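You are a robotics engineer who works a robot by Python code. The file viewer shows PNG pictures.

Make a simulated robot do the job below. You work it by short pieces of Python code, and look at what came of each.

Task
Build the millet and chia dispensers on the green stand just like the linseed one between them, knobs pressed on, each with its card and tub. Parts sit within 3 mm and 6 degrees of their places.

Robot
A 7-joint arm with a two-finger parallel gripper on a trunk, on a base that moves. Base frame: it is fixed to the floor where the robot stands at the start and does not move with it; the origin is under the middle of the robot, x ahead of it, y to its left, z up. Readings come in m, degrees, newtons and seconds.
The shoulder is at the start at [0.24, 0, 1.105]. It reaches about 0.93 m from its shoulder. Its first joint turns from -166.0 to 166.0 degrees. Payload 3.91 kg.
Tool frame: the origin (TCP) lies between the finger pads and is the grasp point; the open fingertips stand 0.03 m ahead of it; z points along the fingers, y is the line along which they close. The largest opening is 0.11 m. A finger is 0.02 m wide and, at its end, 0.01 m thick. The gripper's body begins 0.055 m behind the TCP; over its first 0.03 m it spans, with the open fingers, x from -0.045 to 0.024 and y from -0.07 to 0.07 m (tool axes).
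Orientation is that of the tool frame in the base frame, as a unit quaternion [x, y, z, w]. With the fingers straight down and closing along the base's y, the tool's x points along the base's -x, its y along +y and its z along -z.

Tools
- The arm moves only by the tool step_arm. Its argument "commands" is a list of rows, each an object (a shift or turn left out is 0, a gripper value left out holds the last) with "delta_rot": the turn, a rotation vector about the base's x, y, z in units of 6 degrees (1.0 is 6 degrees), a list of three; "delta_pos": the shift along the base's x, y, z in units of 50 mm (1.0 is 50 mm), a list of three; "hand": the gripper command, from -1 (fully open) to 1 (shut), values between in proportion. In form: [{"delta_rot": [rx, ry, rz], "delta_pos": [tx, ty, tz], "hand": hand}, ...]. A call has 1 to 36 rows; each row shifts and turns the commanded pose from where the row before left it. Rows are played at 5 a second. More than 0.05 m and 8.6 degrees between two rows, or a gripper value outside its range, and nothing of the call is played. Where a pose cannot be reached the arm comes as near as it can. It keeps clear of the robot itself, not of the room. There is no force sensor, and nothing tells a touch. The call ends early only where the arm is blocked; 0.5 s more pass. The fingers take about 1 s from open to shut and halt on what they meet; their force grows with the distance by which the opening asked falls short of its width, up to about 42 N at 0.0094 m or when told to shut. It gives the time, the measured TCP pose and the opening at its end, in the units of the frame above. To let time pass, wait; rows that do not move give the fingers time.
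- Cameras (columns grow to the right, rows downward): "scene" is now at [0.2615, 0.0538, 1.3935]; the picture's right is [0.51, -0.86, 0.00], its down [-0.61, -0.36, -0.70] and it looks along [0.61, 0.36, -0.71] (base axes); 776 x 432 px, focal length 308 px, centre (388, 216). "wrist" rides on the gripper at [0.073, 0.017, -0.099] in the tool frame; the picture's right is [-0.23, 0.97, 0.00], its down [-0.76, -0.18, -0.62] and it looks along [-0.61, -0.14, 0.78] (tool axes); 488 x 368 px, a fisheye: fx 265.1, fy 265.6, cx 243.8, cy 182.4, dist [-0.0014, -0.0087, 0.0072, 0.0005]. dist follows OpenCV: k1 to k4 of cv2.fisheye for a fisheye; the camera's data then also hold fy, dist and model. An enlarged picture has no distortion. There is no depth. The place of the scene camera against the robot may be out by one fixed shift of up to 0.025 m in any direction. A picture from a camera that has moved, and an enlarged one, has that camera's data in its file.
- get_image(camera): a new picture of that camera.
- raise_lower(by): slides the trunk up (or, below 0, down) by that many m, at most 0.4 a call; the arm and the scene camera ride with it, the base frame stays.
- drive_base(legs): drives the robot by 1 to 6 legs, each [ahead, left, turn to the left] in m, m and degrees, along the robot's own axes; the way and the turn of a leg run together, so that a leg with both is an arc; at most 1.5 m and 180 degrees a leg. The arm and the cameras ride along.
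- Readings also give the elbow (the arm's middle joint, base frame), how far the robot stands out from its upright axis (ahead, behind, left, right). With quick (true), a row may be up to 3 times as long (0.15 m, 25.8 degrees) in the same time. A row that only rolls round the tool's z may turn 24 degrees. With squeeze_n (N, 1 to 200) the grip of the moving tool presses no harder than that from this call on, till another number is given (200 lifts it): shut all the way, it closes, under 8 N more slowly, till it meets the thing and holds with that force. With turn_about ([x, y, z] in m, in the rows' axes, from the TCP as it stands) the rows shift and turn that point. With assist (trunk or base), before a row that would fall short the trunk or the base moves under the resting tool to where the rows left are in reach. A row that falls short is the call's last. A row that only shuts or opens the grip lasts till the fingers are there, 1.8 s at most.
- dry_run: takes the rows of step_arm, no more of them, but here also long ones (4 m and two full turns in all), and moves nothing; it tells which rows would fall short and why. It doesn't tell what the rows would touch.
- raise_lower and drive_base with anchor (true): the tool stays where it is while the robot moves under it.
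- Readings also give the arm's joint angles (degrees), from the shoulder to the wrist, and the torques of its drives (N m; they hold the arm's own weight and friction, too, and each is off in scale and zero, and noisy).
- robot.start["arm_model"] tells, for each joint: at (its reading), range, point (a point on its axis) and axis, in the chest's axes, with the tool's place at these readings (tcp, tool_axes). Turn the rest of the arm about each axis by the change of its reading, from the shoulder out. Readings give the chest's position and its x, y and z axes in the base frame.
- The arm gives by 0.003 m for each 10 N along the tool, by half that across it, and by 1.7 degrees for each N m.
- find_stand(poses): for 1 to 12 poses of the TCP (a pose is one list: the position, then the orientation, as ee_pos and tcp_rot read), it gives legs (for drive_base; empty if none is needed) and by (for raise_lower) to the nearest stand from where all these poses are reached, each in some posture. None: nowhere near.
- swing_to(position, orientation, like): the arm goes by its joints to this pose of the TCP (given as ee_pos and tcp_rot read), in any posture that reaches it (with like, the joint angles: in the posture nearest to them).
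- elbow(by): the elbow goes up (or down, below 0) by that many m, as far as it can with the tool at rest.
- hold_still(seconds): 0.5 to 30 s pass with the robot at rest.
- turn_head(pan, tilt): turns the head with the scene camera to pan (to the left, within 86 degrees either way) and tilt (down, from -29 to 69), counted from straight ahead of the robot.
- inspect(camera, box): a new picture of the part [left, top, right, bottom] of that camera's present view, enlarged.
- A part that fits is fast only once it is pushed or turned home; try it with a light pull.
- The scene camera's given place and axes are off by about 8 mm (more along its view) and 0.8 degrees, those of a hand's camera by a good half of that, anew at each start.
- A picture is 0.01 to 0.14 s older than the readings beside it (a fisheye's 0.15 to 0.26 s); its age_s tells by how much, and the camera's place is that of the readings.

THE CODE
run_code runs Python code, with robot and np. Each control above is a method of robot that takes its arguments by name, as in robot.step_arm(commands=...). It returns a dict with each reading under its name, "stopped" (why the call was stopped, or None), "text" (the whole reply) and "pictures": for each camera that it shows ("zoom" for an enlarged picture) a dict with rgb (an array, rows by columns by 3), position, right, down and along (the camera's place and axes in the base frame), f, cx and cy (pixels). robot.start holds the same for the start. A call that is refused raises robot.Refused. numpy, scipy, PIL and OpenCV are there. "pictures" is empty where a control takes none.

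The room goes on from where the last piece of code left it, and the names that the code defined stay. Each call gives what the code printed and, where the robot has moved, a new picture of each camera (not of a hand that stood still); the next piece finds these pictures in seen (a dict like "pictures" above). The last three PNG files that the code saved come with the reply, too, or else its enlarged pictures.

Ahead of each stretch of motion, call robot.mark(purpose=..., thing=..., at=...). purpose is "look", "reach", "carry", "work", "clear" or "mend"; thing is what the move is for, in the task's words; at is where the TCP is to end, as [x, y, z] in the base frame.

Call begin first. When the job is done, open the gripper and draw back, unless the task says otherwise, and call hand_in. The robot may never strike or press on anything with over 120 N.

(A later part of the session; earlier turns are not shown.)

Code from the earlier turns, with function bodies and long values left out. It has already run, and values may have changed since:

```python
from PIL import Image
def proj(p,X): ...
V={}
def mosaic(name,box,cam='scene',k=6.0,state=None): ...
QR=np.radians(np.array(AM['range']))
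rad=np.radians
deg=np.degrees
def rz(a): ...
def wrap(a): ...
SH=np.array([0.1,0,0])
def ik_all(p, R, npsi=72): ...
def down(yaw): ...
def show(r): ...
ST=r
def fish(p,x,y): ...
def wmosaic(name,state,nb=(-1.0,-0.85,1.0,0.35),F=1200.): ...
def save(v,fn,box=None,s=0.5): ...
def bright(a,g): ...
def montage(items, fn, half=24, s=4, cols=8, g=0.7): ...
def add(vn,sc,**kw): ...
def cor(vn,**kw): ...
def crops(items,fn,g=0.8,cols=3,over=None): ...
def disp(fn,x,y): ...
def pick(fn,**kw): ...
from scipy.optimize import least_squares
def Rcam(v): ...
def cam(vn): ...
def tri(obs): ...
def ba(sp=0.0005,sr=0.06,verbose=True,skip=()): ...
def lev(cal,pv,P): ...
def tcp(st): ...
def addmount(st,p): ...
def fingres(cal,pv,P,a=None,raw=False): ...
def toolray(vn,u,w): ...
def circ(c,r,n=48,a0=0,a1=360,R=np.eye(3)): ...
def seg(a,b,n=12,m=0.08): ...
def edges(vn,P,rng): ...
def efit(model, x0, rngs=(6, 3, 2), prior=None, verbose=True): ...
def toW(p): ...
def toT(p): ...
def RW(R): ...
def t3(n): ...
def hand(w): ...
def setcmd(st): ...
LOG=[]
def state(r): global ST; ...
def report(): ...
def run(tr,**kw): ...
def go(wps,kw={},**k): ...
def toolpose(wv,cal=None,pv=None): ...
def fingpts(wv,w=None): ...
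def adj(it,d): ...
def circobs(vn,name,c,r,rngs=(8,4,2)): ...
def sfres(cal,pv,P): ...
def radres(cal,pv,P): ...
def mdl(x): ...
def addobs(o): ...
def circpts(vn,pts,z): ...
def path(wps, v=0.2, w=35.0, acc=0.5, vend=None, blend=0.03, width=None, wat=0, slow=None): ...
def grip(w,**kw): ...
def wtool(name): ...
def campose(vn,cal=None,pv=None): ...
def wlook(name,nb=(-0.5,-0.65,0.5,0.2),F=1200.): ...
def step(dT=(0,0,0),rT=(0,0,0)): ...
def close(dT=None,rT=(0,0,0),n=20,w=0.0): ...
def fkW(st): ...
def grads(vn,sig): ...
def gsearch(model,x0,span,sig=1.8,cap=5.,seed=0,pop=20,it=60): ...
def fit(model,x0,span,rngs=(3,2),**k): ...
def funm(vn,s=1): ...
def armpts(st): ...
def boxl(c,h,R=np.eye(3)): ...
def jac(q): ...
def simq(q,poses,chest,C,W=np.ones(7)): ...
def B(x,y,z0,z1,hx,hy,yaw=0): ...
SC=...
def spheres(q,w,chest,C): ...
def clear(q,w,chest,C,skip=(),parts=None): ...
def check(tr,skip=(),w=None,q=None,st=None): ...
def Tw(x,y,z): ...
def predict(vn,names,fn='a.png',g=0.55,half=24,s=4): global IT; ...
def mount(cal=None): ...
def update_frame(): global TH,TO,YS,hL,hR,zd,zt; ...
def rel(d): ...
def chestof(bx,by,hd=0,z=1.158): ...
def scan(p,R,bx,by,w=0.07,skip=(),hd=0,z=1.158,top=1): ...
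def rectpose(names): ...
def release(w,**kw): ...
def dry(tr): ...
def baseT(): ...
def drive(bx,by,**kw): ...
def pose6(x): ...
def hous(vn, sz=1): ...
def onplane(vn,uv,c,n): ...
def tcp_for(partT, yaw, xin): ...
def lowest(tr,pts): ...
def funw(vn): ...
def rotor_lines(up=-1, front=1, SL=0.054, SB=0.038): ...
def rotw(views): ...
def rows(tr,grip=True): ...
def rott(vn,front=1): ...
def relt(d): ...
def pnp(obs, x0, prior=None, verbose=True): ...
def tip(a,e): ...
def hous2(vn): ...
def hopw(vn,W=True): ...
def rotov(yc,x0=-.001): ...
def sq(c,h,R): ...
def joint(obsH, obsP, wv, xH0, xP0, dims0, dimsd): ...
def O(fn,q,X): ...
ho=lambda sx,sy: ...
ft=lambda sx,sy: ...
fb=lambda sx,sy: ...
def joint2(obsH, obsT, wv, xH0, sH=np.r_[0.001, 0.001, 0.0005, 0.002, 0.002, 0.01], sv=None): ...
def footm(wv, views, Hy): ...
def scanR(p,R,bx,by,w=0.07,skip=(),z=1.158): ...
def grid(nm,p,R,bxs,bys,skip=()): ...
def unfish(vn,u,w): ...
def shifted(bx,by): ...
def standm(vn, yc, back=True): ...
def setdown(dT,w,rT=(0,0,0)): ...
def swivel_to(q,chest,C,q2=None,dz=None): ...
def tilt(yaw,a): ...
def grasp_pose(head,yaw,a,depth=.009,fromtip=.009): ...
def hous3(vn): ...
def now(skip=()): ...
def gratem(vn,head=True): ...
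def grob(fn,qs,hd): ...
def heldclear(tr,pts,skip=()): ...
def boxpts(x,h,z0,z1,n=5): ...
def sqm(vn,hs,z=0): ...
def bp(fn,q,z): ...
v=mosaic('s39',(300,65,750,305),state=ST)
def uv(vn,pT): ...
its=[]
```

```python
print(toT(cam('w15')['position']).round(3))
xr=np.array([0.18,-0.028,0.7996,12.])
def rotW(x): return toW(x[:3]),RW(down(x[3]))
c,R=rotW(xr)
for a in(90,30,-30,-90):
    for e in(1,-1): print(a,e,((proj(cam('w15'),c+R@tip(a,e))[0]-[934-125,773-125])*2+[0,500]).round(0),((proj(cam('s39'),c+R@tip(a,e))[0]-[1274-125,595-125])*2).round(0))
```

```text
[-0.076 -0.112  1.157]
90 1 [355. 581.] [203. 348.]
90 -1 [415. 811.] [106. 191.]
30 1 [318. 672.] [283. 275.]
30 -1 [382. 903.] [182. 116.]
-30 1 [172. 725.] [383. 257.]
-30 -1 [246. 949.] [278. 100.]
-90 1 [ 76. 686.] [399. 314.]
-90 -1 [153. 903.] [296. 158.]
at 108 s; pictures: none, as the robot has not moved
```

```python
obs=[O('b',(356,595),tip(90,1)),O('b',(432,823),tip(90,-1)),O('b',(322,685),tip(30,1)),O('b',(398,914),tip(30,-1)),O('b',(177,745),tip(-30,1)),O('b',(265,962),tip(-30,-1)),O('b',(85,710),tip(-90,1)),O('b',(176,921),tip(-90,-1)),
     O('b',(101,184),tip(90,-1)),O('b',(176,108),tip(30,-1)),O('b',(266,90),tip(-30,-1)),O('b',(288,266),tip(30,1)),O('b',(383,244),tip(-30,1))]
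def fit4(obs,x0,sig=(.01,.01,.0005,10)):
    x0=np.array(x0,float); cams={o[0]:cam(o[0]) for o in obs}
    def res(x):
        c,R=rotW(x); return np.r_[np.concatenate([proj(cams[vn],c+R@np.array(X,float))[0]-q for vn,q,X in obs]),(x-x0)/np.array(sig)]
    s=least_squares(res,x0,x_scale=[.001,.001,.001,1]); print(s.x.round(4),'res',s.fun[:-4].round(1)); return s.x
xr2=fit4(obs,xr); fit4(obs[:8],xr); fit4(obs[8:],xr)
zg=0.7996+0.043
for by in (-0.15,-0.1,-0.05,0,0.05):
  for bx in (-0.56,-0.6):
    print(bx,by,[ (nm,scanR(p,down(y),bx,by,w=0.046,skip=sk)) for nm,p,y,sk in [('pick0',(xr2[0],xr2[1],zg),xr2[3],('rot2',)),('pick180',(xr2[0],xr2[1],zg),xr2[3]+180,('rot2',)),('pl0',(0,.135,.988),0,('houM',)),('pl180',(0,.135,.988),180,('houM',))]])
```

```text
[ 0.1822 -0.0269  0.8014 14.8081] res [ 0.2 -1.  -0.5 -2.7 -0.9  1.   0.7 -0.9 -0.4  0.3 -0.6  0.5 -2.  -1.2 -2.6 -1.6 -1.5 -0.8 -2.  -0.8  0.1 -1.7 -2.1 -1.7 -1.1 -1.3]
[ 0.1839 -0.0262  0.7996 14.7361] res [ 0.9  0.2 -0.3 -2.  -0.2  2.   1.  -0.6  0.8  1.   0.1  0.7 -0.7 -0.4 -1.7 -1.3]
[ 0.1833 -0.0283  0.7996 15.0996] res [-0.2  0.6 -0.7  0.7  1.1 -0.4 -0.4 -0.6  0.3 -0.3]
-0.56 -0.15 [('pick0', ((0.056, 'fore', 'hopC'), [16.0, 117.0, -139.0, 97.0, 122.0, -43.0, 40.0])), ('pick180', ((0.056, 'fore', 'hopC'), [16.0, 117.0, -139.0, 97.0, 122.0, -43.0, -140.0])), ('pl0', ((0.024, 'wrist', 'linC'), [16.0, 116.0, -100.0, 118.0, 109.0, -70.0, 96.0])), ('pl180', ((0.024, 'wrist', 'linC'), [16.0, 116.0, -100.0, 118.0, 109.0, -70.0, -84.0]))]
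-0.6 -0.15 [('pick0', ((0.042, 'fore', 'hopC'), [14.0, 114.0, -140.0, 88.0, 127.0, -46.0, 33.0])), ('pick180', ((0.042, 'fore', 'hopC'), [14.0, 114.0, -140.0, 88.0, 127.0, -46.0, -147.0])), ('pl0', ((0.023, 'wrist', 'linC'), [16.0, 115.0, -102.0, 112.0, 109.0, -71.0, 90.0])), ('pl180', ((0.023, 'wrist', 'linC'), [16.0, 115.0, -102.0, 112.0, 109.0, -71.0, -90.0]))]
-0.56 -0.1 [('pick0', ((0.054, 'fore', 'hopC'), [21.0, 119.0, -142.0, 100.0, 124.0, -41.0, 34.0])), ('pick180', ((0.054, 'fore', 'hopC'), [21.0, 119.0, -142.0, 100.0, 124.0, -41.0, -146.0])), ('pl0', ((0.026, 'wrist', 'linC'), [25.0, 119.0, -100.0, 124.0, 110.0, -67.0, 93.0])), ('pl180', ((0.026, 'wrist', 'linC'), [25.0, 119.0, -100.0, 124.0, 110.0, -67.0, -87.0]))]
-0.6 -0.1 [('pick0', ((0.041, 'fore', 'hopC'), [18.0, 116.0, -143.0, 90.0, 129.0, -44.0, 27.0])), ('pick180', ((0.041, 'fore', 'hopC'), [18.0, 116.0, -143.0, 90.0, 129.0, -44.0, -153.0])), ('pl0', ((0.025, 'wrist', 'linC'), [24.0, 117.0, -102.0, 118.0, 110.0, -68.0, 87.0])), ('pl180', ((0.025, 'wrist', 'linC'), [24.0, 117.0, -102.0, 118.0, 110.0, -68.0, -93.0]))]
-0.56 -0.05 [('pick0', ((0.047, 'fore', 'hopC'), [30.0, 117.0, -137.0, 101.0, 118.0, -44.0, 32.0])), ('pick180', ((0.047, 'fore', 'hopC'), [30.0, 117.0, -137.0, 101.0, 118.0, -44.0, -148.0])), ('pl0', ((0.023, 'wrist', 'linC'), [35.0, 114.0, -96.0, 130.0, 106.0, -71.0, 91.0])), ('pl180', ((0.023, 'wrist', 'linC'), [35.0, 114.0, -96.0, 130.0, 106.0, -71.0, -89.0]))]
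-0.6 -0.05 [('pick0', ((0.034, 'fore', 'hopC'), [27.0, 114.0, -138.0, 91.0, 123.0, -47.0, 26.0])), ('pick180', ((0.034, 'fore', 'hopC'), [27.0, 114.0, -138.0, 91.0, 123.0, -47.0, -154.0])), ('pl0', ((0.027, 'wrist', 'linC'), [33.0, 120.0, -102.0, 123.0, 111.0, -65.0, 83.0])), ('pl180', ((0.027, 'wrist', 'linC'), [33.0, 120.0, -102.0, 123.0, 111.0, -65.0, -97.0]))]
-0.56 0 [('pick0', ((0.044, 'fore', 'hopC'), [34.0, 118.0, -139.0, 101.0, 121.0, -42.0, 25.0])), ('pick180', ((0.044, 'fore', 'hopC'), [34.0, 118.0, -139.0, 101.0, 121.0, -42.0, -155.0])), ('pl0', ((0.025, 'wrist', 'linC'), [44.0, 116.0, -95.0, 134.0, 107.0, -68.0, 85.0])), ('pl180', ((0.025, 'wrist', 'linC'), [44.0, 116.0, -95.0, 134.0, 107.0, -68.0, -95.0]))]
-0.6 0 [('pick0', ((0.032, 'fore', 'hopC'), [31.0, 115.0, -140.0, 91.0, 125.0, -45.0, 19.0])), ('pick180', ((0.032, 'fore', 'hopC'), [31.0, 115.0, -140.0, 91.0, 125.0, -45.0, -161.0])), ('pl0', ((0.024, 'wrist', 'linC'), [42.0, 116.0, -97.0, 127.0, 107.0, -70.0, 80.0])), ('pl180', ((0.024, 'wrist', 'linC'), [42.0, 116.0, -97.0, 127.0, 107.0, -70.0, -100.0]))]
-0.56 0.05 [('pick0', ((0.039, 'fore', 'lin'), [37.0, 119.0, -142.0, 99.0, 124.0, -41.0, 17.0])), ('pick180', ((0.039, 'fore', 'lin'), [37.0, 119.0, -142.0, 99.0, 124.0, -41.0, -163.0])), ('pl0', ((0.027, 'wrist', 'linC'), [54.0, 118.0, -95.0, 136.0, 107.0, -67.0, 78.0])), ('pl180', ((0.027, 'wrist', 'linC'), [54.0, 118.0, -95.0, 136.0, 107.0, -67.0, -102.0]))]
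-0.6 0.05 [('pick0', ((0.026, 'elbow', 'linC'), [34.0, 116.0, -143.0, 90.0, 129.0, -44.0, 11.0])), ('pick180', ((0.022, 'fore', 'hopC'), [38.0, 113.0, -136.0, 90.0, 121.0, -48.0, -164.0])), ('pl0', ((0.027, 'wrist', 'linC'), [51.0, 117.0, -97.0, 129.0, 108.0, -68.0, 73.0])), ('pl180', ((0.027, 'wrist', 'linC'), [51.0, 117.0, -97.0, 129.0, 108.0, -68.0, -107.0]))]
at 108 s; pictures: none, as the robot has not moved
```

```python
xr2=np.array([0.1835,-0.027,0.7996,14.9])
SC['rot2']=B(0.19,-0.025,0.779,0.825,0.048,0.026,14.9)
def sweep(p,R,bx,by,w=0.046,skip=(),hd=0,z=1.158):
    chest,C=chestof(bx,by,hd,z); out=[]
    for q,e in ik_all(C.T@(Tw(*p)-chest),C.T@RW(R),72):
        if np.minimum(q-QR[:,0],QR[:,1]-q).min()<rad(1) or q[1]<rad(60) or q[2]>0 or q[0]>rad(118) or q[5]>0 or q[3]<rad(20): continue
        c=clear(q,w,chest,C,skip); out.append((deg(q).round(0).astype(int).tolist(),c['arm'],toT(chest+C@e).round(2).tolist()))
    for o in sorted(out,key=lambda o:o[0][1]): print('  ',o)
    if out: print('   hand',c['hand'],c['finger'])
for bx,by in[(-0.56,-0.1)]:
    for z in(0.843,0.90,0.95,1.0):
        print('pick',bx,by,z); sweep((0.1835,-0.027,z),down(14.9),bx,by,skip=('rot2',))
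    for z in(0.988,1.06):
        print('place',z); sweep((0,0.135,z),down(180),bx,by,skip=('houM',))
```

```text
pick -0.56 -0.1 0.843
   ([42, 60, -80, 99, 61, -103, 37], (-0.037, 'elbow', 'hopC'), [-0.06, -0.29, 0.98])
   ([43, 64, -84, 99, 65, -99, 38], (-0.03, 'elbow', 'hopC'), [-0.06, -0.29, 1.0])
   ([43, 68, -87, 99, 68, -96, 40], (-0.025, 'elbow', 'hopC'), [-0.05, -0.3, 1.02])
   ([43, 72, -91, 99, 72, -92, 41], (-0.021, 'elbow', 'hopC'), [-0.05, -0.31, 1.04])
   ([43, 75, -94, 99, 75, -89, 42], (-0.017, 'elbow', 'hopC'), [-0.04, -0.31, 1.07])
   ([42, 79, -97, 99, 78, -85, 43], (-0.015, 'elbow', 'hopC'), [-0.04, -0.31, 1.09])
   ([42, 83, -100, 99, 81, -81, 44], (-0.014, 'elbow', 'hopC'), [-0.03, -0.31, 1.11])
   ([41, 87, -103, 99, 85, -77, 44], (-0.014, 'elbow', 'hopC'), [-0.03, -0.31, 1.13])
   ([40, 90, -107, 99, 88, -74, 45], (-0.013, 'elbow', 'hopC'), [-0.02, -0.31, 1.15])
   ([39, 94, -110, 99, 91, -70, 45], (-0.009, 'elbow', 'hopC'), [-0.02, -0.3, 1.17])
   ([38, 98, -113, 99, 94, -66, 44], (-0.001, 'elbow', 'hopC'), [-0.02, -0.29, 1.19])
   ([36, 101, -117, 99, 98, -62, 44], (0.008, 'elbow', 'hopC'), [-0.01, -0.28, 1.21])
   ([34, 104, -120, 99, 101, -58, 43], (0.019, 'elbow', 'hopC'), [-0.01, -0.27, 1.23])
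   ([32, 108, -124, 99, 105, -55, 42], (0.03, 'elbow', 'hopC'), [-0.01, -0.26, 1.25])
   ([30, 111, -128, 99, 109, -51, 41], (0.042, 'elbow', 'hopC'), [-0.01, -0.25, 1.26])
   ([27, 114, -132, 99, 114, -48, 39], (0.049, 'fore', 'hopC'), [-0.01, -0.23, 1.28])
   ([24, 116, -137, 99, 118, -44, 37], (0.052, 'fore', 'hopC'), [-0.0, -0.21, 1.29])
   ([21, 119, -142, 99, 124, -41, 34], (0.055, 'fore', 'hopC'), [-0.0, -0.2, 1.31])
   hand (0.021, 'body', 'hop1') (0.031, 'finger', 'table')
pick -0.56 -0.1 0.9
   ([40, 61, -72, 101, 63, -111, 37], (-0.042, 'elbow', 'hopC'), [-0.05, -0.28, 0.99])
   ([41, 64, -76, 101, 67, -107, 39], (-0.034, 'elbow', 'hopC'), [-0.05, -0.29, 1.01])
   ([42, 68, -79, 101, 70, -104, 40], (-0.027, 'elbow', 'hopC'), [-0.04, -0.3, 1.03])
   ([42, 72, -83, 101, 74, -100, 42], (-0.022, 'elbow', 'hopC'), [-0.04, -0.31, 1.05])
   ([43, 76, -86, 101, 77, -96, 43], (-0.017, 'elbow', 'hopC'), [-0.04, -0.31, 1.07])
   ([43, 80, -89, 101, 80, -93, 43], (-0.014, 'elbow', 'hopC'), [-0.04, -0.31, 1.09])
   ([43, 84, -93, 101, 83, -89, 44], (-0.011, 'elbow', 'hopC'), [-0.03, -0.32, 1.12])
   ([42, 88, -96, 101, 86, -85, 44], (-0.006, 'elbow', 'hopC'), [-0.03, -0.32, 1.14])
   ([42, 91, -99, 101, 90, -81, 44], (0.003, 'elbow', 'hopC'), [-0.03, -0.31, 1.16])
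   ([41, 95, -102, 101, 93, -77, 44], (0.013, 'elbow', 'hopC'), [-0.03, -0.31, 1.18])
   ([40, 99, -105, 101, 96, -73, 44], (0.024, 'elbow', 'hopC'), [-0.03, -0.31, 1.2])
   ([39, 103, -109, 101, 99, -70, 43], (0.035, 'elbow', 'hopC'), [-0.02, -0.3, 1.23])
   ([38, 106, -112, 101, 103, -66, 43], (0.047, 'elbow', 'hopC'), [-0.02, -0.29, 1.25])
   ([36, 110, -116, 101, 107, -62, 42], (0.059, 'elbow', 'hopC'), [-0.02, -0.28, 1.27])
   ([34, 113, -120, 101, 110, -58, 40], (0.065, 'fore', 'hopC'), [-0.02, -0.26, 1.28])
   ([32, 116, -124, 101, 115, -55, 38], (0.069, 'wrist', 'lin'), [-0.02, -0.25, 1.3])
   ([29, 120, -128, 101, 119, -51, 36], (0.069, 'wrist', 'lin'), [-0.02, -0.23, 1.32])
   ([26, 123, -133, 101, 124, -48, 34], (0.069, 'wrist', 'lin'), [-0.02, -0.22, 1.33])
   hand (0.028, 'cam', 'lin') (0.053, 'finger', 'hop1')
pick -0.56 -0.1 0.95
   ([39, 68, -72, 102, 71, -111, 41], (-0.03, 'elbow', 'hopC'), [-0.04, -0.29, 1.04])
   ([40, 72, -75, 102, 75, -107, 42], (-0.024, 'elbow', 'hopC'), [-0.03, -0.3, 1.06])
   ([41, 76, -79, 102, 78, -104, 43], (-0.019, 'elbow', 'hopC'), [-0.03, -0.31, 1.08])
   ([42, 80, -82, 102, 81, -100, 44], (-0.013, 'elbow', 'hopC'), [-0.03, -0.31, 1.1])
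   ([42, 84, -85, 102, 85, -96, 44], (-0.004, 'elbow', 'hopC'), [-0.03, -0.32, 1.12])
   ([43, 87, -88, 102, 88, -92, 44], (0.008, 'elbow', 'hopC'), [-0.03, -0.32, 1.14])
   ([43, 91, -92, 102, 91, -88, 44], (0.02, 'elbow', 'hopC'), [-0.03, -0.32, 1.17])
   ([42, 95, -95, 102, 94, -84, 44], (0.032, 'elbow', 'hopC'), [-0.03, -0.32, 1.19])
   ([42, 99, -98, 102, 97, -80, 44], (0.045, 'elbow', 'hopC'), [-0.03, -0.31, 1.21])
   ([41, 103, -101, 102, 101, -77, 43], (0.057, 'elbow', 'hopC'), [-0.03, -0.31, 1.23])
   ([40, 107, -105, 102, 104, -73, 42], (0.07, 'elbow', 'hopC'), [-0.03, -0.3, 1.25])
   ([39, 110, -108, 102, 108, -69, 41], (0.083, 'elbow', 'hopC'), [-0.03, -0.29, 1.27])
   ([38, 114, -112, 102, 111, -65, 40], (0.084, 'wrist', 'lin'), [-0.04, -0.28, 1.29])
   ([36, 118, -116, 102, 115, -62, 38], (0.085, 'wrist', 'lin'), [-0.04, -0.27, 1.31])
   ([34, 121, -120, 102, 119, -58, 36], (0.086, 'wrist', 'lin'), [-0.04, -0.25, 1.33])
   hand (0.028, 'cam', 'lin') (0.058, 'finger', 'hop1')
pick -0.56 -0.1 1.0
   ([39, 76, -71, 101, 79, -111, 43], (-0.015, 'elbow', 'hopC'), [-0.03, -0.3, 1.08])
   ([40, 80, -75, 101, 83, -107, 44], (-0.003, 'elbow', 'hopC'), [-0.03, -0.3, 1.1])
   ([41, 84, -78, 101, 86, -103, 44], (0.01, 'elbow', 'hopC'), [-0.03, -0.31, 1.13])
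   ([42, 87, -81, 101, 89, -99, 44], (0.024, 'elbow', 'hopC'), [-0.03, -0.31, 1.15])
   ([42, 91, -84, 101, 92, -95, 44], (0.037, 'elbow', 'hopC'), [-0.03, -0.32, 1.17])
   ([43, 95, -87, 101, 96, -92, 44], (0.051, 'elbow', 'hopC'), [-0.03, -0.32, 1.19])
   ([43, 99, -91, 101, 99, -88, 44], (0.065, 'elbow', 'hopC'), [-0.03, -0.32, 1.21])
   ([43, 103, -94, 101, 102, -84, 43], (0.078, 'elbow', 'hopC'), [-0.04, -0.31, 1.24])
   ([42, 107, -97, 101, 105, -80, 42], (0.092, 'elbow', 'hopC'), [-0.04, -0.31, 1.26])
   ([42, 111, -100, 101, 109, -76, 41], (0.096, 'flange', 'lin'), [-0.04, -0.3, 1.28])
   ([41, 114, -104, 101, 112, -73, 39], (0.096, 'flange', 'lin'), [-0.05, -0.29, 1.3])
   ([40, 118, -108, 101, 116, -69, 38], (0.096, 'flange', 'lin'), [-0.05, -0.28, 1.32])
   ([38, 122, -111, 101, 120, -66, 36], (0.096, 'flange', 'lin'), [-0.05, -0.27, 1.34])
   hand (0.028, 'cam', 'lin') (0.083, 'finger', 'hop1')
place 0.988
   ([22, 73, -74, 124, 84, -112, -82], (-0.08, 'elbow', 'hopC'), [0.01, -0.2, 1.06])
   ([24, 77, -77, 124, 86, -108, -81], (-0.06, 'elbow', 'hopC'), [0.02, -0.21, 1.08])
   ([25, 81, -80, 124, 89, -104, -81], (-0.038, 'elbow', 'hopC'), [0.02, -0.22, 1.11])
   ([25, 86, -82, 124, 91, -99, -81], (-0.023, 'fore', 'linC'), [0.02, -0.22, 1.14])
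   ([26, 90, -84, 124, 93, -95, -81], (-0.015, 'fore', 'linC'), [0.02, -0.22, 1.16])
   ([26, 94, -87, 124, 96, -90, -82], (-0.006, 'fore', 'linC'), [0.02, -0.23, 1.19])
   ([26, 99, -89, 124, 98, -86, -82], (0.001, 'fore', 'linC'), [0.02, -0.23, 1.21])
   ([26, 103, -91, 124, 100, -82, -83], (0.009, 'fore', 'linC'), [0.01, -0.22, 1.24])
   ([26, 108, -94, 124, 103, -77, -84], (0.015, 'fore', 'linC'), [0.0, -0.22, 1.26])
   ([26, 112, -96, 124, 105, -73, -85], (0.021, 'fore', 'linC'), [-0.0, -0.21, 1.29])
   ([25, 116, -99, 124, 108, -69, -86], (0.024, 'wrist', 'linC'), [-0.01, -0.21, 1.31])
   ([24, 121, -101, 124, 111, -65, -88], (0.028, 'wrist', 'linC'), [-0.02, -0.2, 1.34])
   hand (0.015, 'body', 'lin') (0.032, 'finger', 'postL')
place 1.06
   ([22, 85, -70, 122, 97, -110, -80], (-0.019, 'upper', 'hopC'), [0.03, -0.2, 1.14])
   ([23, 89, -72, 122, 99, -106, -80], (0.002, 'upper', 'hopC'), [0.02, -0.21, 1.16])
   ([24, 93, -74, 122, 101, -101, -81], (0.023, 'upper', 'hopC'), [0.02, -0.22, 1.19])
   ([26, 97, -77, 122, 103, -97, -82], (0.037, 'elbow', 'linC'), [0.02, -0.22, 1.21])
   ([26, 102, -79, 122, 106, -93, -83], (0.051, 'elbow', 'linC'), [0.01, -0.23, 1.24])
   ([27, 106, -81, 122, 108, -89, -84], (0.06, 'flange', 'linC'), [0.0, -0.23, 1.26])
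   ([28, 110, -84, 122, 111, -85, -86], (0.06, 'flange', 'linC'), [-0.01, -0.23, 1.29])
   ([28, 115, -86, 122, 113, -81, -87], (0.06, 'flange', 'linC'), [-0.02, -0.22, 1.31])
   ([29, 119, -88, 122, 116, -77, -89], (0.06, 'flange', 'linC'), [-0.03, -0.22, 1.33])
   hand (0.023, 'body', 'lin') (0.047, 'finger', 'lin')
at 108 s; pictures: none, as the robot has not moved
```

```python
def nat(p,R,bx,by,w=0.046,skip=(),hd=0,z=1.158,q2s=(100,112)):
    chest,C=chestof(bx,by,hd,z); S=[]
    for q,e in ik_all(C.T@(Tw(*p)-chest),C.T@RW(R),60):
        if np.minimum(q-QR[:,0],QR[:,1]-q).min()<rad(1) or q[1]<rad(60) or q[2]>0 or q[0]>rad(115) or q[5]>0 or q[3]<rad(25): continue
        S.append(q)
    if not S: return None
    S=np.array(S); o=[]
    for t in q2s:
        q=S[np.abs(deg(S[:,1])-t).argmin()]; o.append((clear(q,w,chest,C,skip)['arm'][0],deg(q[1])))
    return o
def grid2(nm,p,R,bxs,bys,**k):
    print(nm,'by=',bys)
    for bx in bxs:
        o=[nat(p,R,bx,by,**k) for by in bys]; print('  bx',bx,' | '.join('     -     ' if x is None else '%3d/%3d@%3d'%(x[0][0]*1000,x[1][0]*1000,x[1][1]) for x in o))
bys=[-0.4,-0.3,-0.2,-0.1,0,0.1,0.2,0.3,0.4]
for a in(0,-12):
    grid2('rot2 tilt%d'%a,(0.1835,-0.027,0.843),tilt(14.9,a),(-0.56,-0.6),bys,skip=('rot2',))
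    grid2('millet tilt%d'%a,(0,0.135,0.988),tilt(180,a),(-0.56,-0.6,-0.65),bys,skip=('houM',))
grid2('hop1',(0.241,0.10,0.913),tilt(-16,0),(-0.56,-0.6),bys,skip=('hop1',))
grid2('hopM',(0,0.135,1.105),tilt(0,0),(-0.56,-0.6),bys,skip=('houM',))
grid2('knob2',(0.28,-0.223,0.815),tilt(0,0),(-0.56,-0.6),bys,skip=('knob2',))
```

```text
rot2 tilt0 by= [-0.4, -0.3, -0.2, -0.1, 0, 0.1, 0.2, 0.3, 0.4]
  bx -0.56  30/ 39@108 |  33/ 55@111 |  25/ 52@111 |   8/ 47@112 |  -4/ 34@112 | -12/ 19@110 | -19/-10@111 | -39/-24@110 | -51/-53@102
  bx -0.6   5/ 15@103 |  13/ 41@110 |   5/ 43@111 |  -5/ 38@113 |  -8/ 29@113 | -19/ 13@111 | -19/-19@111 | -40/-36@107 | -35/-35@ 97
millet tilt0 by= [-0.4, -0.3, -0.2, -0.1, 0, 0.1, 0.2, 0.3, 0.4]
  bx -0.56   1/ 20@112 |   2/ 20@112 |   6/ 19@111 |   6/ 21@112 |   3/ 19@110 |  12/ 25@113 |  23/ 31@110 |  38/ 45@112 |  47/ 47@110
  bx -0.6   5/ 22@113 |   0/ 19@111 |   4/ 18@110 |   5/ 19@111 |   3/ 19@110 |  15/ 26@113 |  25/ 32@110 |  39/ 45@112 |  47/ 47@110
  bx -0.65   4/ 22@111 |   5/ 21@112 |   2/ 22@113 |   3/ 18@109 |   5/ 25@114 |  18/ 27@112 |  27/ 33@109 |  40/ 46@112 |  47/ 47@110
rot2 tilt-12 by= [-0.4, -0.3, -0.2, -0.1, 0, 0.1, 0.2, 0.3, 0.4]
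  bx -0.56  22/ 24@101 |  35/ 54@109 |  35/ 57@113 |  13/ 56@112 |  -4/ 49@112 |  -2/ 26@111 | -16/ -3@111 | -44/-22@106 | -23/-23@ 97
  bx -0.6 -16/-16@ 94 |  16/ 26@104 |  11/ 42@109 |   7/ 46@111 |  -3/ 36@111 |  -9/  5@110 | -38/-20@107 | -44/-40@102 |      -     
millet tilt-12 by= [-0.4, -0.3, -0.2, -0.1, 0, 0.1, 0.2, 0.3, 0.4]
  bx -0.56   2/ 27@113 |  -1/ 22@112 |   2/ 20@111 |   5/ 23@112 |  10/ 26@111 |  30/ 37@114 |  44/ 46@110 |  46/ 46@112 |  46/ 46@110
  bx -0.6   8/ 29@112 |   2/ 24@111 |   5/ 21@110 |   8/ 25@111 |  16/ 29@110 |  33/ 40@113 |  45/ 46@110 |  46/ 46@112 |  46/ 46@110
  bx -0.65  21/ 33@112 |  10/ 27@110 |  11/ 30@114 |  16/ 29@110 |  24/ 32@109 |  36/ 43@112 |  46/ 46@109 |  46/ 46@112 |  46/ 46@110
hop1 by= [-0.4, -0.3, -0.2, -0.1, 0, 0.1, 0.2, 0.3, 0.4]
  bx -0.56      -      |  35/ 37@105 |  39/ 63@112 |  36/ 66@113 |  37/ 50@111 |  -1/ 30@111 | -34/ 32@113 | -24/ 15@111 |  -8/ 52@112
  bx -0.6      -      |      -      |  29/ 26@108 |  29/ 39@112 |   8/ 32@111 | -25/ 26@111 | -24/ 27@113 | -33/ 32@113 |  15/ 53@108
hopM by= [-0.4, -0.3, -0.2, -0.1, 0, 0.1, 0.2, 0.3, 0.4]
  bx -0.56  48/ 82@111 |  64/ 82@110 |  47/ 82@112 |  45/ 82@112 |  62/ 82@109 |  74/ 82@110 |  82/ 82@110 |  82/ 82@111 |  82/ 82@114
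  bx -0.6  47/ 82@113 |  59/ 82@113 |  49/ 82@111 |  66/ 82@111 |  59/ 82@114 |  78/ 82@110 |  82/ 82@110 |  82/ 82@112 |  82/ 82@110
knob2 by= [-0.4, -0.3, -0.2, -0.1, 0, 0.1, 0.2, 0.3, 0.4]
  bx -0.56 128/128@105 | 128/121@107 | 103/ 98@107 |  62/ 67@106 |  21/ 26@103 | -17/-17@ 95 |      -      |      -      |      -     
  bx -0.6 109/109@ 99 | 101/ 95@102 |  80/ 72@103 |  40/ 38@101 | -11/-11@ 96 |      -      |      -      |      -      |      -
at 108 s; pictures: none, as the robot has not moved
```

```python
bys=[-0.25,-0.2,-0.15,-0.1,-0.05,0,0.05]
def gp(axT,yaw,a,xoff=0,up=.013):
    R=tilt(yaw,a); return np.array(axT)+rz(rad(yaw))@[xoff,0,0]+[0,0,up]-R[:,2]*.03,R
for a in(-16,-22,-28):
    grid2('rot2 tilt%d'%a,*gp((0.1835,-0.027,0.7996),14.9,a),(-0.55,-0.57),bys,skip=('rot2',))
    grid2('millet tilt%d'%a,*gp((0,0.135,0.945),180,a),(-0.55,-0.57,),bys,skip=('houM',))
print(SH, ST.keys()); print({k:ST[k] for k in ST if 'stand' in k or 'out' in k})
```

```text
rot2 tilt-16 by= [-0.25, -0.2, -0.15, -0.1, -0.05, 0, 0.05]
  bx -0.55  39/ 47@108 |  35/ 47@111 |  26/ 47@111 |  26/ 47@113 |  12/ 47@112 |  16/ 47@110 |   0/ 43@111
  bx -0.57  24/ 46@106 |  21/ 47@109 |  25/ 47@109 |  16/ 47@111 |   5/ 47@113 |   8/ 46@111 |   6/ 31@112
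millet tilt-16 by= [-0.25, -0.2, -0.15, -0.1, -0.05, 0, 0.05]
  bx -0.55   6/ 23@112 |   2/ 21@111 |  -2/ 19@109 |   6/ 26@112 |   1/ 24@109 |  14/ 33@111 |      -     
  bx -0.57   8/ 25@112 |   4/ 23@111 |  -1/ 30@114 |   8/ 28@112 |   4/ 35@114 |  19/ 36@111 |  34/ 43@112
rot2 tilt-22 by= [-0.25, -0.2, -0.15, -0.1, -0.05, 0, 0.05]
  bx -0.55  37/ 37@104 |  37/ 37@107 |  32/ 37@108 |  22/ 37@110 |  23/ 37@111 |   9/ 37@110 |  11/ 37@111
  bx -0.57  26/ 32@102 |  22/ 37@105 |  28/ 37@106 |  22/ 37@108 |  12/ 37@107 |  15/ 37@108 |   4/ 24@109
millet tilt-22 by= [-0.25, -0.2, -0.15, -0.1, -0.05, 0, 0.05]
  bx -0.55   1/ 27@111 |  -4/ 24@110 | -10/ 31@114 |   1/ 29@111 |  -4/ 38@114 |      -      |      -     
  bx -0.57   4/ 30@111 |  -1/ 27@110 |  -6/ 34@113 |   4/ 33@111 |   1/ 41@114 |      -      |      -     
rot2 tilt-28 by= [-0.25, -0.2, -0.15, -0.1, -0.05, 0, 0.05]
  bx -0.55  26/ 26@100 |  26/ 26@103 |  26/ 26@104 |  24/ 26@106 |  26/ 26@106 |  18/ 26@107 |  17/ 17@108
  bx -0.57  10/ 10@ 97 |  21/ 26@101 |  25/ 26@102 |  24/ 26@104 |  16/ 26@104 |  17/ 20@105 |   6/  5@104
millet tilt-28 by= [-0.25, -0.2, -0.15, -0.1, -0.05, 0, 0.05]
  bx -0.55 -11/ 24@110 | -17/ 36@114 |  -6/ 33@112 | -12/ 26@110 |      -      |      -      |      -     
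  bx -0.57  -8/ 26@110 | -13/ 40@114 |  -3/ 35@112 |  -8/ 29@110 |   7/ 43@113 |      -      |      -     
[0.1 0.  0. ] dict_keys(['stopped', 'text', 't', 'ee_pos', 'tcp_rot', 'grip_width', 'joint angles', 'joint torques', 'elbow', "joints allow a turn about the tool's z of", 'trunk travel left (down, up)', 'robot x, y, heading', 'stands out', 'chest position', 'chest axes', 'head pan, tilt'])
{"joints allow a turn about the tool's z of": [180.0, -160.0], 'stands out': [0.703, 0.34, 0.34, 0.511]}
at 108 s; pictures: none, as the robot has not moved
```

```python
tr=path([(rel((0,0,.12)),None)])
r=robot.dry_run(commands=rows(tr)); print({k:v for k,v in r.items() if k!='pictures'})
for s in LOG:
    if 'joint angles' in s:
        x,y,h=s['robot x, y, heading']
        print(s['t'],toT([x,y,0])[:2].round(2),toT(s['ee_pos']).round(3),np.round(s['joint angles']).astype(int).tolist(),toT(s['elbow']).round(2),round(s['chest position'][2],3))
```

```text
{'stopped': None, 'text': 'every row is in reach', 'every row is in reach': ''}
7.5 [-0.56  0.01] [ 0.096 -0.354  0.913] [85, 90, -96, 92, 90, -84, 6] [-0.26 -0.36  1.15] 1.156
9.2 [-0.56  0.01] [ 0.093 -0.353  0.852] [85, 86, -100, 91, 85, -80, 6] [-0.26 -0.35  1.13] 1.157
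11.6 [-0.56  0.01] [ 0.033 -0.404  0.853] [94, 86, -101, 93, 86, -79, -2] [-0.32 -0.36  1.13] 1.156
14.3 [-0.56  0.01] [ 0.036 -0.402  0.848] [94, 86, -101, 92, 86, -79, -1] [-0.32 -0.36  1.13] 1.156
17.5 [-0.56  0.01] [-0.003 -0.135  0.983] [89, 100, -88, 134, 98, -85, 43] [-0.29 -0.35  1.22] 1.154
19.2 [-0.56  0.01] [-0.001 -0.137  0.939] [88, 97, -95, 134, 92, -82, 44] [-0.28 -0.36  1.19] 1.156
20.2 [-0.56  0.01] [-0.002 -0.135  0.938] [89, 97, -95, 134, 92, -82, 44] [-0.28 -0.36  1.19] 1.156
21.3 [-0.56  0.01] [-0.005 -0.139  0.985] [90, 100, -88, 134, 98, -84, 42] [-0.29 -0.35  1.22] 1.156
22.5 [-0.6  -0.01] [-0.047 -0.158  0.985] [90, 100, -88, 134, 98, -84, 42] [-0.33 -0.37  1.22] 1.159
25.5 [-0.6  -0.01] [-0.137 -0.204  0.915] [110, 91, -98, 143, 84, -84, -52] [-0.46 -0.36  1.16] 1.159
27.0 [-0.6  -0.01] [-0.137 -0.204  0.858] [109, 88, -108, 141, 75, -80, -51] [-0.46 -0.37  1.13] 1.156
28.5 [-0.6  -0.01] [-0.137 -0.204  0.858] [109, 88, -108, 141, 74, -80, -51] [-0.46 -0.37  1.13] 1.156
32.2 [-0.6  -0.01] [ 0.001 -0.135  1.014] [81, 108, -89, 126, 105, -80, 43] [-0.29 -0.35  1.27] 1.158
33.9 [-0.6  -0.01] [ 0.    -0.136  0.988] [81, 106, -92, 127, 102, -79, 44] [-0.28 -0.35  1.26] 1.158
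34.9 [-0.6  -0.01] [ 0.002 -0.136  0.987] [81, 106, -92, 127, 102, -79, 44] [-0.28 -0.35  1.26] 1.158
38.0 [-0.6  -0.01] [-0.016 -0.303  0.881] [94, 93, -103, 113, 88, -77, -6] [-0.36 -0.38  1.17] 1.159
39.4 [-0.6  -0.01] [-0.018 -0.303  0.844] [93, 90, -106, 112, 84, -75, -6] [-0.36 -0.38  1.15] 1.159
41.3 [-0.6  -0.01] [-0.017 -0.304  0.843] [93, 89, -106, 111, 84, -75, -6] [-0.36 -0.38  1.15] 1.159
44.4 [-0.6  -0.01] [-0.001 -0.135  1.059] [83, 108, -82, 125, 110, -86, 42] [-0.29 -0.35  1.28] 1.158
46.8 [-0.6  -0.01] [-0.002 -0.134  0.991] [82, 105, -91, 128, 102, -80, 44] [-0.29 -0.36  1.25] 1.157
47.7 [-0.6  -0.01] [-0.003 -0.134  0.987] [81, 105, -91, 128, 101, -80, 44] [-0.28 -0.36  1.25] 1.157
50.5 [-0.6  -0.01] [ 0.181 -0.14   0.964] [56, 100, -99, 90, 100, -81, 42] [-0.14 -0.29  1.22] 1.158
51.8 [-0.6  -0.01] [ 0.182 -0.138  0.912] [55, 97, -103, 90, 97, -78, 42] [-0.14 -0.3   1.19] 1.157
52.7 [-0.6  -0.01] [ 0.182 -0.139  0.912] [55, 97, -103, 90, 97, -78, 42] [-0.14 -0.3   1.19] 1.157
55.7 [-0.6  -0.01] [ 0.001 -0.136  1.124] [82, 108, -72, 120, 115, -95, 42] [-0.29 -0.35  1.28] 1.157
56.5 [-0.6  -0.01] [-0.004 -0.134  1.118] [82, 108, -72, 121, 114, -95, 42] [-0.29 -0.35  1.28] 1.157
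57.9 [-0.6  -0.01] [-0.002 -0.135  1.106] [82, 107, -74, 122, 113, -94, 42] [-0.29 -0.35  1.27] 1.157
58.5 [-0.6  -0.01] [-0.003 -0.135  1.107] [82, 107, -74, 122, 113, -94, 43] [-0.29 -0.35  1.27] 1.157
62.1 [-0.6  -0.01] [ 0.239 -0.344  0.884] [51, 86, -95, 46, 91, -84, -5] [-0.11 -0.28  1.13] 1.154
63.6 [-0.6  -0.01] [ 0.239 -0.344  0.848] [50, 83, -96, 44, 89, -81, -6] [-0.11 -0.27  1.11] 1.154
66.4 [-0.6  -0.01] [ 0.238 -0.344  0.848] [50, 83, -95, 45, 89, -81, -6] [-0.11 -0.27  1.11] 1.154
69.4 [-0.6  -0.01] [-0.1   -0.294  1.068] [109, 101, -77, 124, 106, -95, 16] [-0.46 -0.36  1.24] 1.158
72.8 [-0.67  0.33] [-0.166  0.049  1.069] [109, 101, -77, 124, 106, -95, 16] [-0.52 -0.01  1.23] 1.158
75.1 [-0.67  0.33] [-0.002  0.137  0.982] [78, 98, -91, 110, 97, -86, 30] [-0.33 -0.02  1.21] 1.157
76.8 [-0.67  0.33] [0.    0.135 0.938] [78, 95, -96, 110, 93, -83, 31] [-0.32 -0.02  1.19] 1.158
77.7 [-0.67  0.33] [0.001 0.134 0.935] [78, 95, -96, 110, 92, -83, 31] [-0.32 -0.02  1.18] 1.158
80.5 [-0.67  0.33] [-0.141  0.268  0.907] [81, 95, -101, 143, 84, -79, 63] [-0.34 -0.03  1.18] 1.156
81.7 [-0.67  0.33] [-0.139  0.265  0.86 ] [79, 92, -109, 140, 77, -76, 64] [-0.34 -0.02  1.16] 1.155
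83.3 [-0.67  0.33] [-0.139  0.265  0.859] [79, 92, -109, 140, 77, -76, 64] [-0.34 -0.02  1.16] 1.155
86.2 [-0.67  0.33] [0.    0.135 1.014] [78, 99, -88, 109, 100, -89, 30] [-0.33 -0.01  1.22] 1.157
87.8 [-0.67  0.33] [0.001 0.134 0.99 ] [78, 97, -90, 110, 97, -88, 30] [-0.33 -0.02  1.2 ] 1.157
88.8 [-0.67  0.33] [0.001 0.136 0.984] [78, 97, -90, 110, 96, -88, 30] [-0.33 -0.02  1.2 ] 1.157
90.0 [-0.67  0.33] [0.005 0.137 1.046] [78, 101, -85, 108, 102, -92, 30] [-0.32 -0.01  1.23] 1.159
90.8 [-0.67  0.33] [0.004 0.138 1.046] [78, 113, -93, 108, 111, -80, 26] [-0.33  0.01  1.3 ] 1.158
94.3 [-0.67  0.33] [0.117 0.157 0.934] [55, 100, -104, 89, 90, -83, 124] [-0.2   0.05  1.21] 1.158
95.4 [-0.67  0.33] [0.118 0.156 0.934] [52, 109, -115, 89, 101, -73, 123] [-0.19  0.07  1.26] 1.157
96.7 [-0.67  0.33] [0.121 0.155 0.9  ] [50, 106, -117, 87, 98, -71, 124] [-0.18  0.07  1.24] 1.161
99.5 [-0.67  0.33] [0.122 0.155 0.898] [50, 106, -117, 87, 98, -71, 124] [-0.18  0.07  1.24] 1.161
104.5 [-0.67  0.33] [-0.009 -0.134  1.232] [81, 106, -69, 61, 99, -105, -15] [-0.35 -0.01  1.27] 1.158
106.6 [-0.67  0.33] [-0.005 -0.135  1.109] [86, 96, -75, 74, 95, -95, -12] [-0.38 -0.03  1.21] 1.157
107.2 [-0.67  0.33] [-0.008 -0.134  1.105] [86, 96, -75, 74, 94, -95, -11] [-0.38 -0.03  1.2 ] 1.157
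108.0 [-0.67  0.33] [-0.008 -0.134  1.105] [86, 96, -75, 74, 94, -95, -11] [-0.38 -0.03  1.2 ] 1.157
at 108 s; pictures: scene, wrist
```

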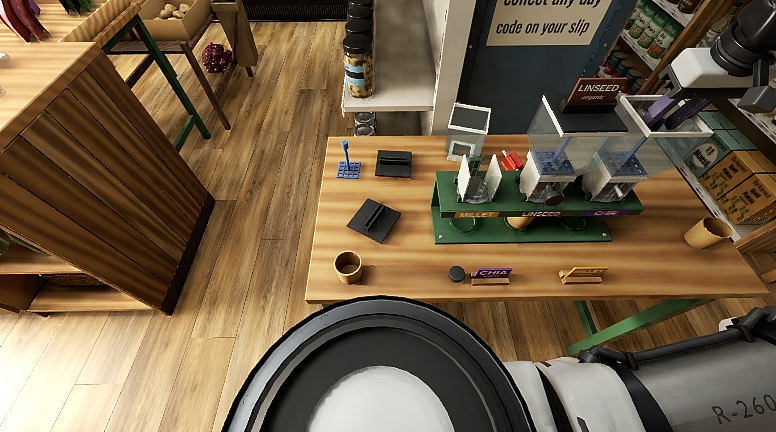

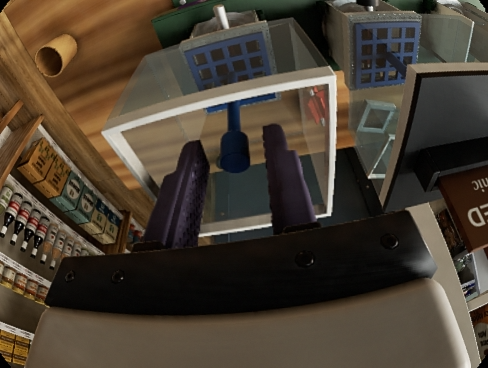

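```python
robot.mark(purpose='clear',thing='chia grate',at=[float(x) for x in rel((0,0,.09))])
tr=path([(rel((0,0,.09)),None)],v=0.15); check(tr,skip=('hopC',)); run(tr,squeeze_n=18)
robot.mark(purpose='reach',thing='rotor for the millet dispenser',at=[float(x) for x in Tw(0.19,-0.025,0.843)])
r=drive(-0.565,-0.08,anchor=True); print(r['text'][:300]); print(now())
```

```text
5 rows; clear {'finger': (0.054, 'finger', 'lin', 0), 'hand': (0.032, 'body', 'linC', 0), 'arm': (0.09, 'flange', 'linC', 0)} 
 q end [  82.  104.  -71.   65.   98. -101.  -14.] limit margin [ 78.  20.  73.  63.  66.  14. 158.]
t 109.4 stop None T [-0.0072 -0.1349  1.1956] err mm [-0.7  0.8  0.4] deg [ 0.18  0.03 -0.07] w 0.0339 
 q [82.8, 103.1, -70.2, 65.8, 97.6, -101.7, -13.7] tau [-1.08, 19.67, 8.41, -0.87, 0.01, 0.18, -0.05] elbowT [-0.359 -0.014  1.253] chest z 1.1586
base [-0.5662 -0.0825 -1.3859]
t 118.5 stop None T [-0.0053 -0.1344  1.1957] err mm [0. 0. 0.] deg [0. 0. 0.] w 0.0339 
 q [84.4, 112.7, -54.5, 130.0, 120.6, -92.4, 54.5] tau [-1.77, 10.15, 6.67, -4.95, -0.11, 0.33, 0.06] elbowT [-0.271 -0.405  1.319] chest z 1.157
t: 118.5
ee_pos: [0.7782, 0.1223, 1.1957]
tcp_rot: [-0.113, 0.988, 0.014, 0.103]
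grip_width: 0.0339
joint angles: [84.4, 112.7, -54.5, 130.0, 120.6, -92.4, 54.5]
joint torques: [-1.77, 10.15, 6.67, -4.95, -0.11, 0.33, 0.06]
elbow: [0.5815, -0.2018, 1.319]
trunk travel left (down, up): [-0.673, 0.01]
{'finger': (0.063, 'finger', 'hopC'), 'hand': (0.094, 'body', 'linC'), 'arm': (0.152, 'flange', 'linC')}
at 119 s; pictures: scene, wrist
```

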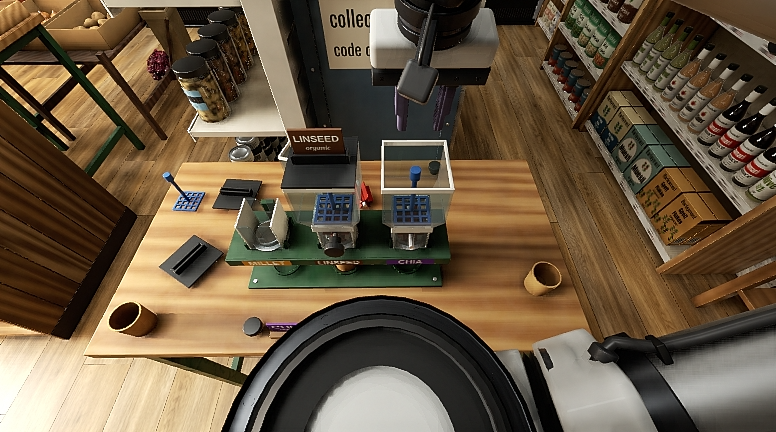

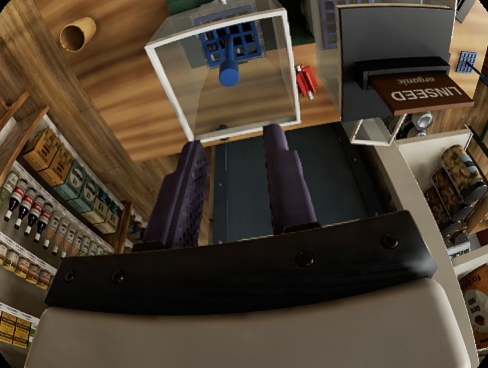

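```python
v=mosaic('s40',(95,115,580,350),state=ST); save(v,'a.png',s=1600/v['rgb'].shape[1])
wlook('w40',nb=(-0.45,-0.75,1.1,-0.1))
c,R=rotW(xr2); ov=[c+l@R.T for l in rotor_lines()]
its=[(vn,*uv(vn,xr2[:3]),100,3) for vn in('s40','w40')]; crops(its,'b.png',0.8,2,over=ov)
pg,Rg=gp(xr2[:3],14.9,-16); print(pg)
trA=path([(Tw(0.15,-0.07,1.19),RW(tilt(10,-4))),(Tw(pg[0]+.012,pg[1]+.003,1.08),RW(Rg)),(Tw(pg[0]+.008,pg[1]+.002,0.96),RW(Rg))],width=0.046,wat=0.1,blend=0.05,v=0.22)
Q=check(trA); dry(trA)
```

```text
w40 tool T [-0.0042 -0.1331  1.1958] vs cmd [1.1 1.3 0.1] [-0.13 -0.09 -0.07]
[ 0.19149108 -0.02487374  0.84143785]
12 rows; clear {'finger': (0.055, 'finger', 'linC', 1), 'hand': (0.077, 'cam', 'lin', 10), 'arm': (0.045, 'elbow', 'hopC', 11)} 
 q end [  32.   99. -100.   84.  109.  -94.   34.] limit margin [ 82.   6.  47.  19.  43.  13. 118.]
['every row is in reach']
at 119 s; pictures: scene, wrist, a.png, b.png
```

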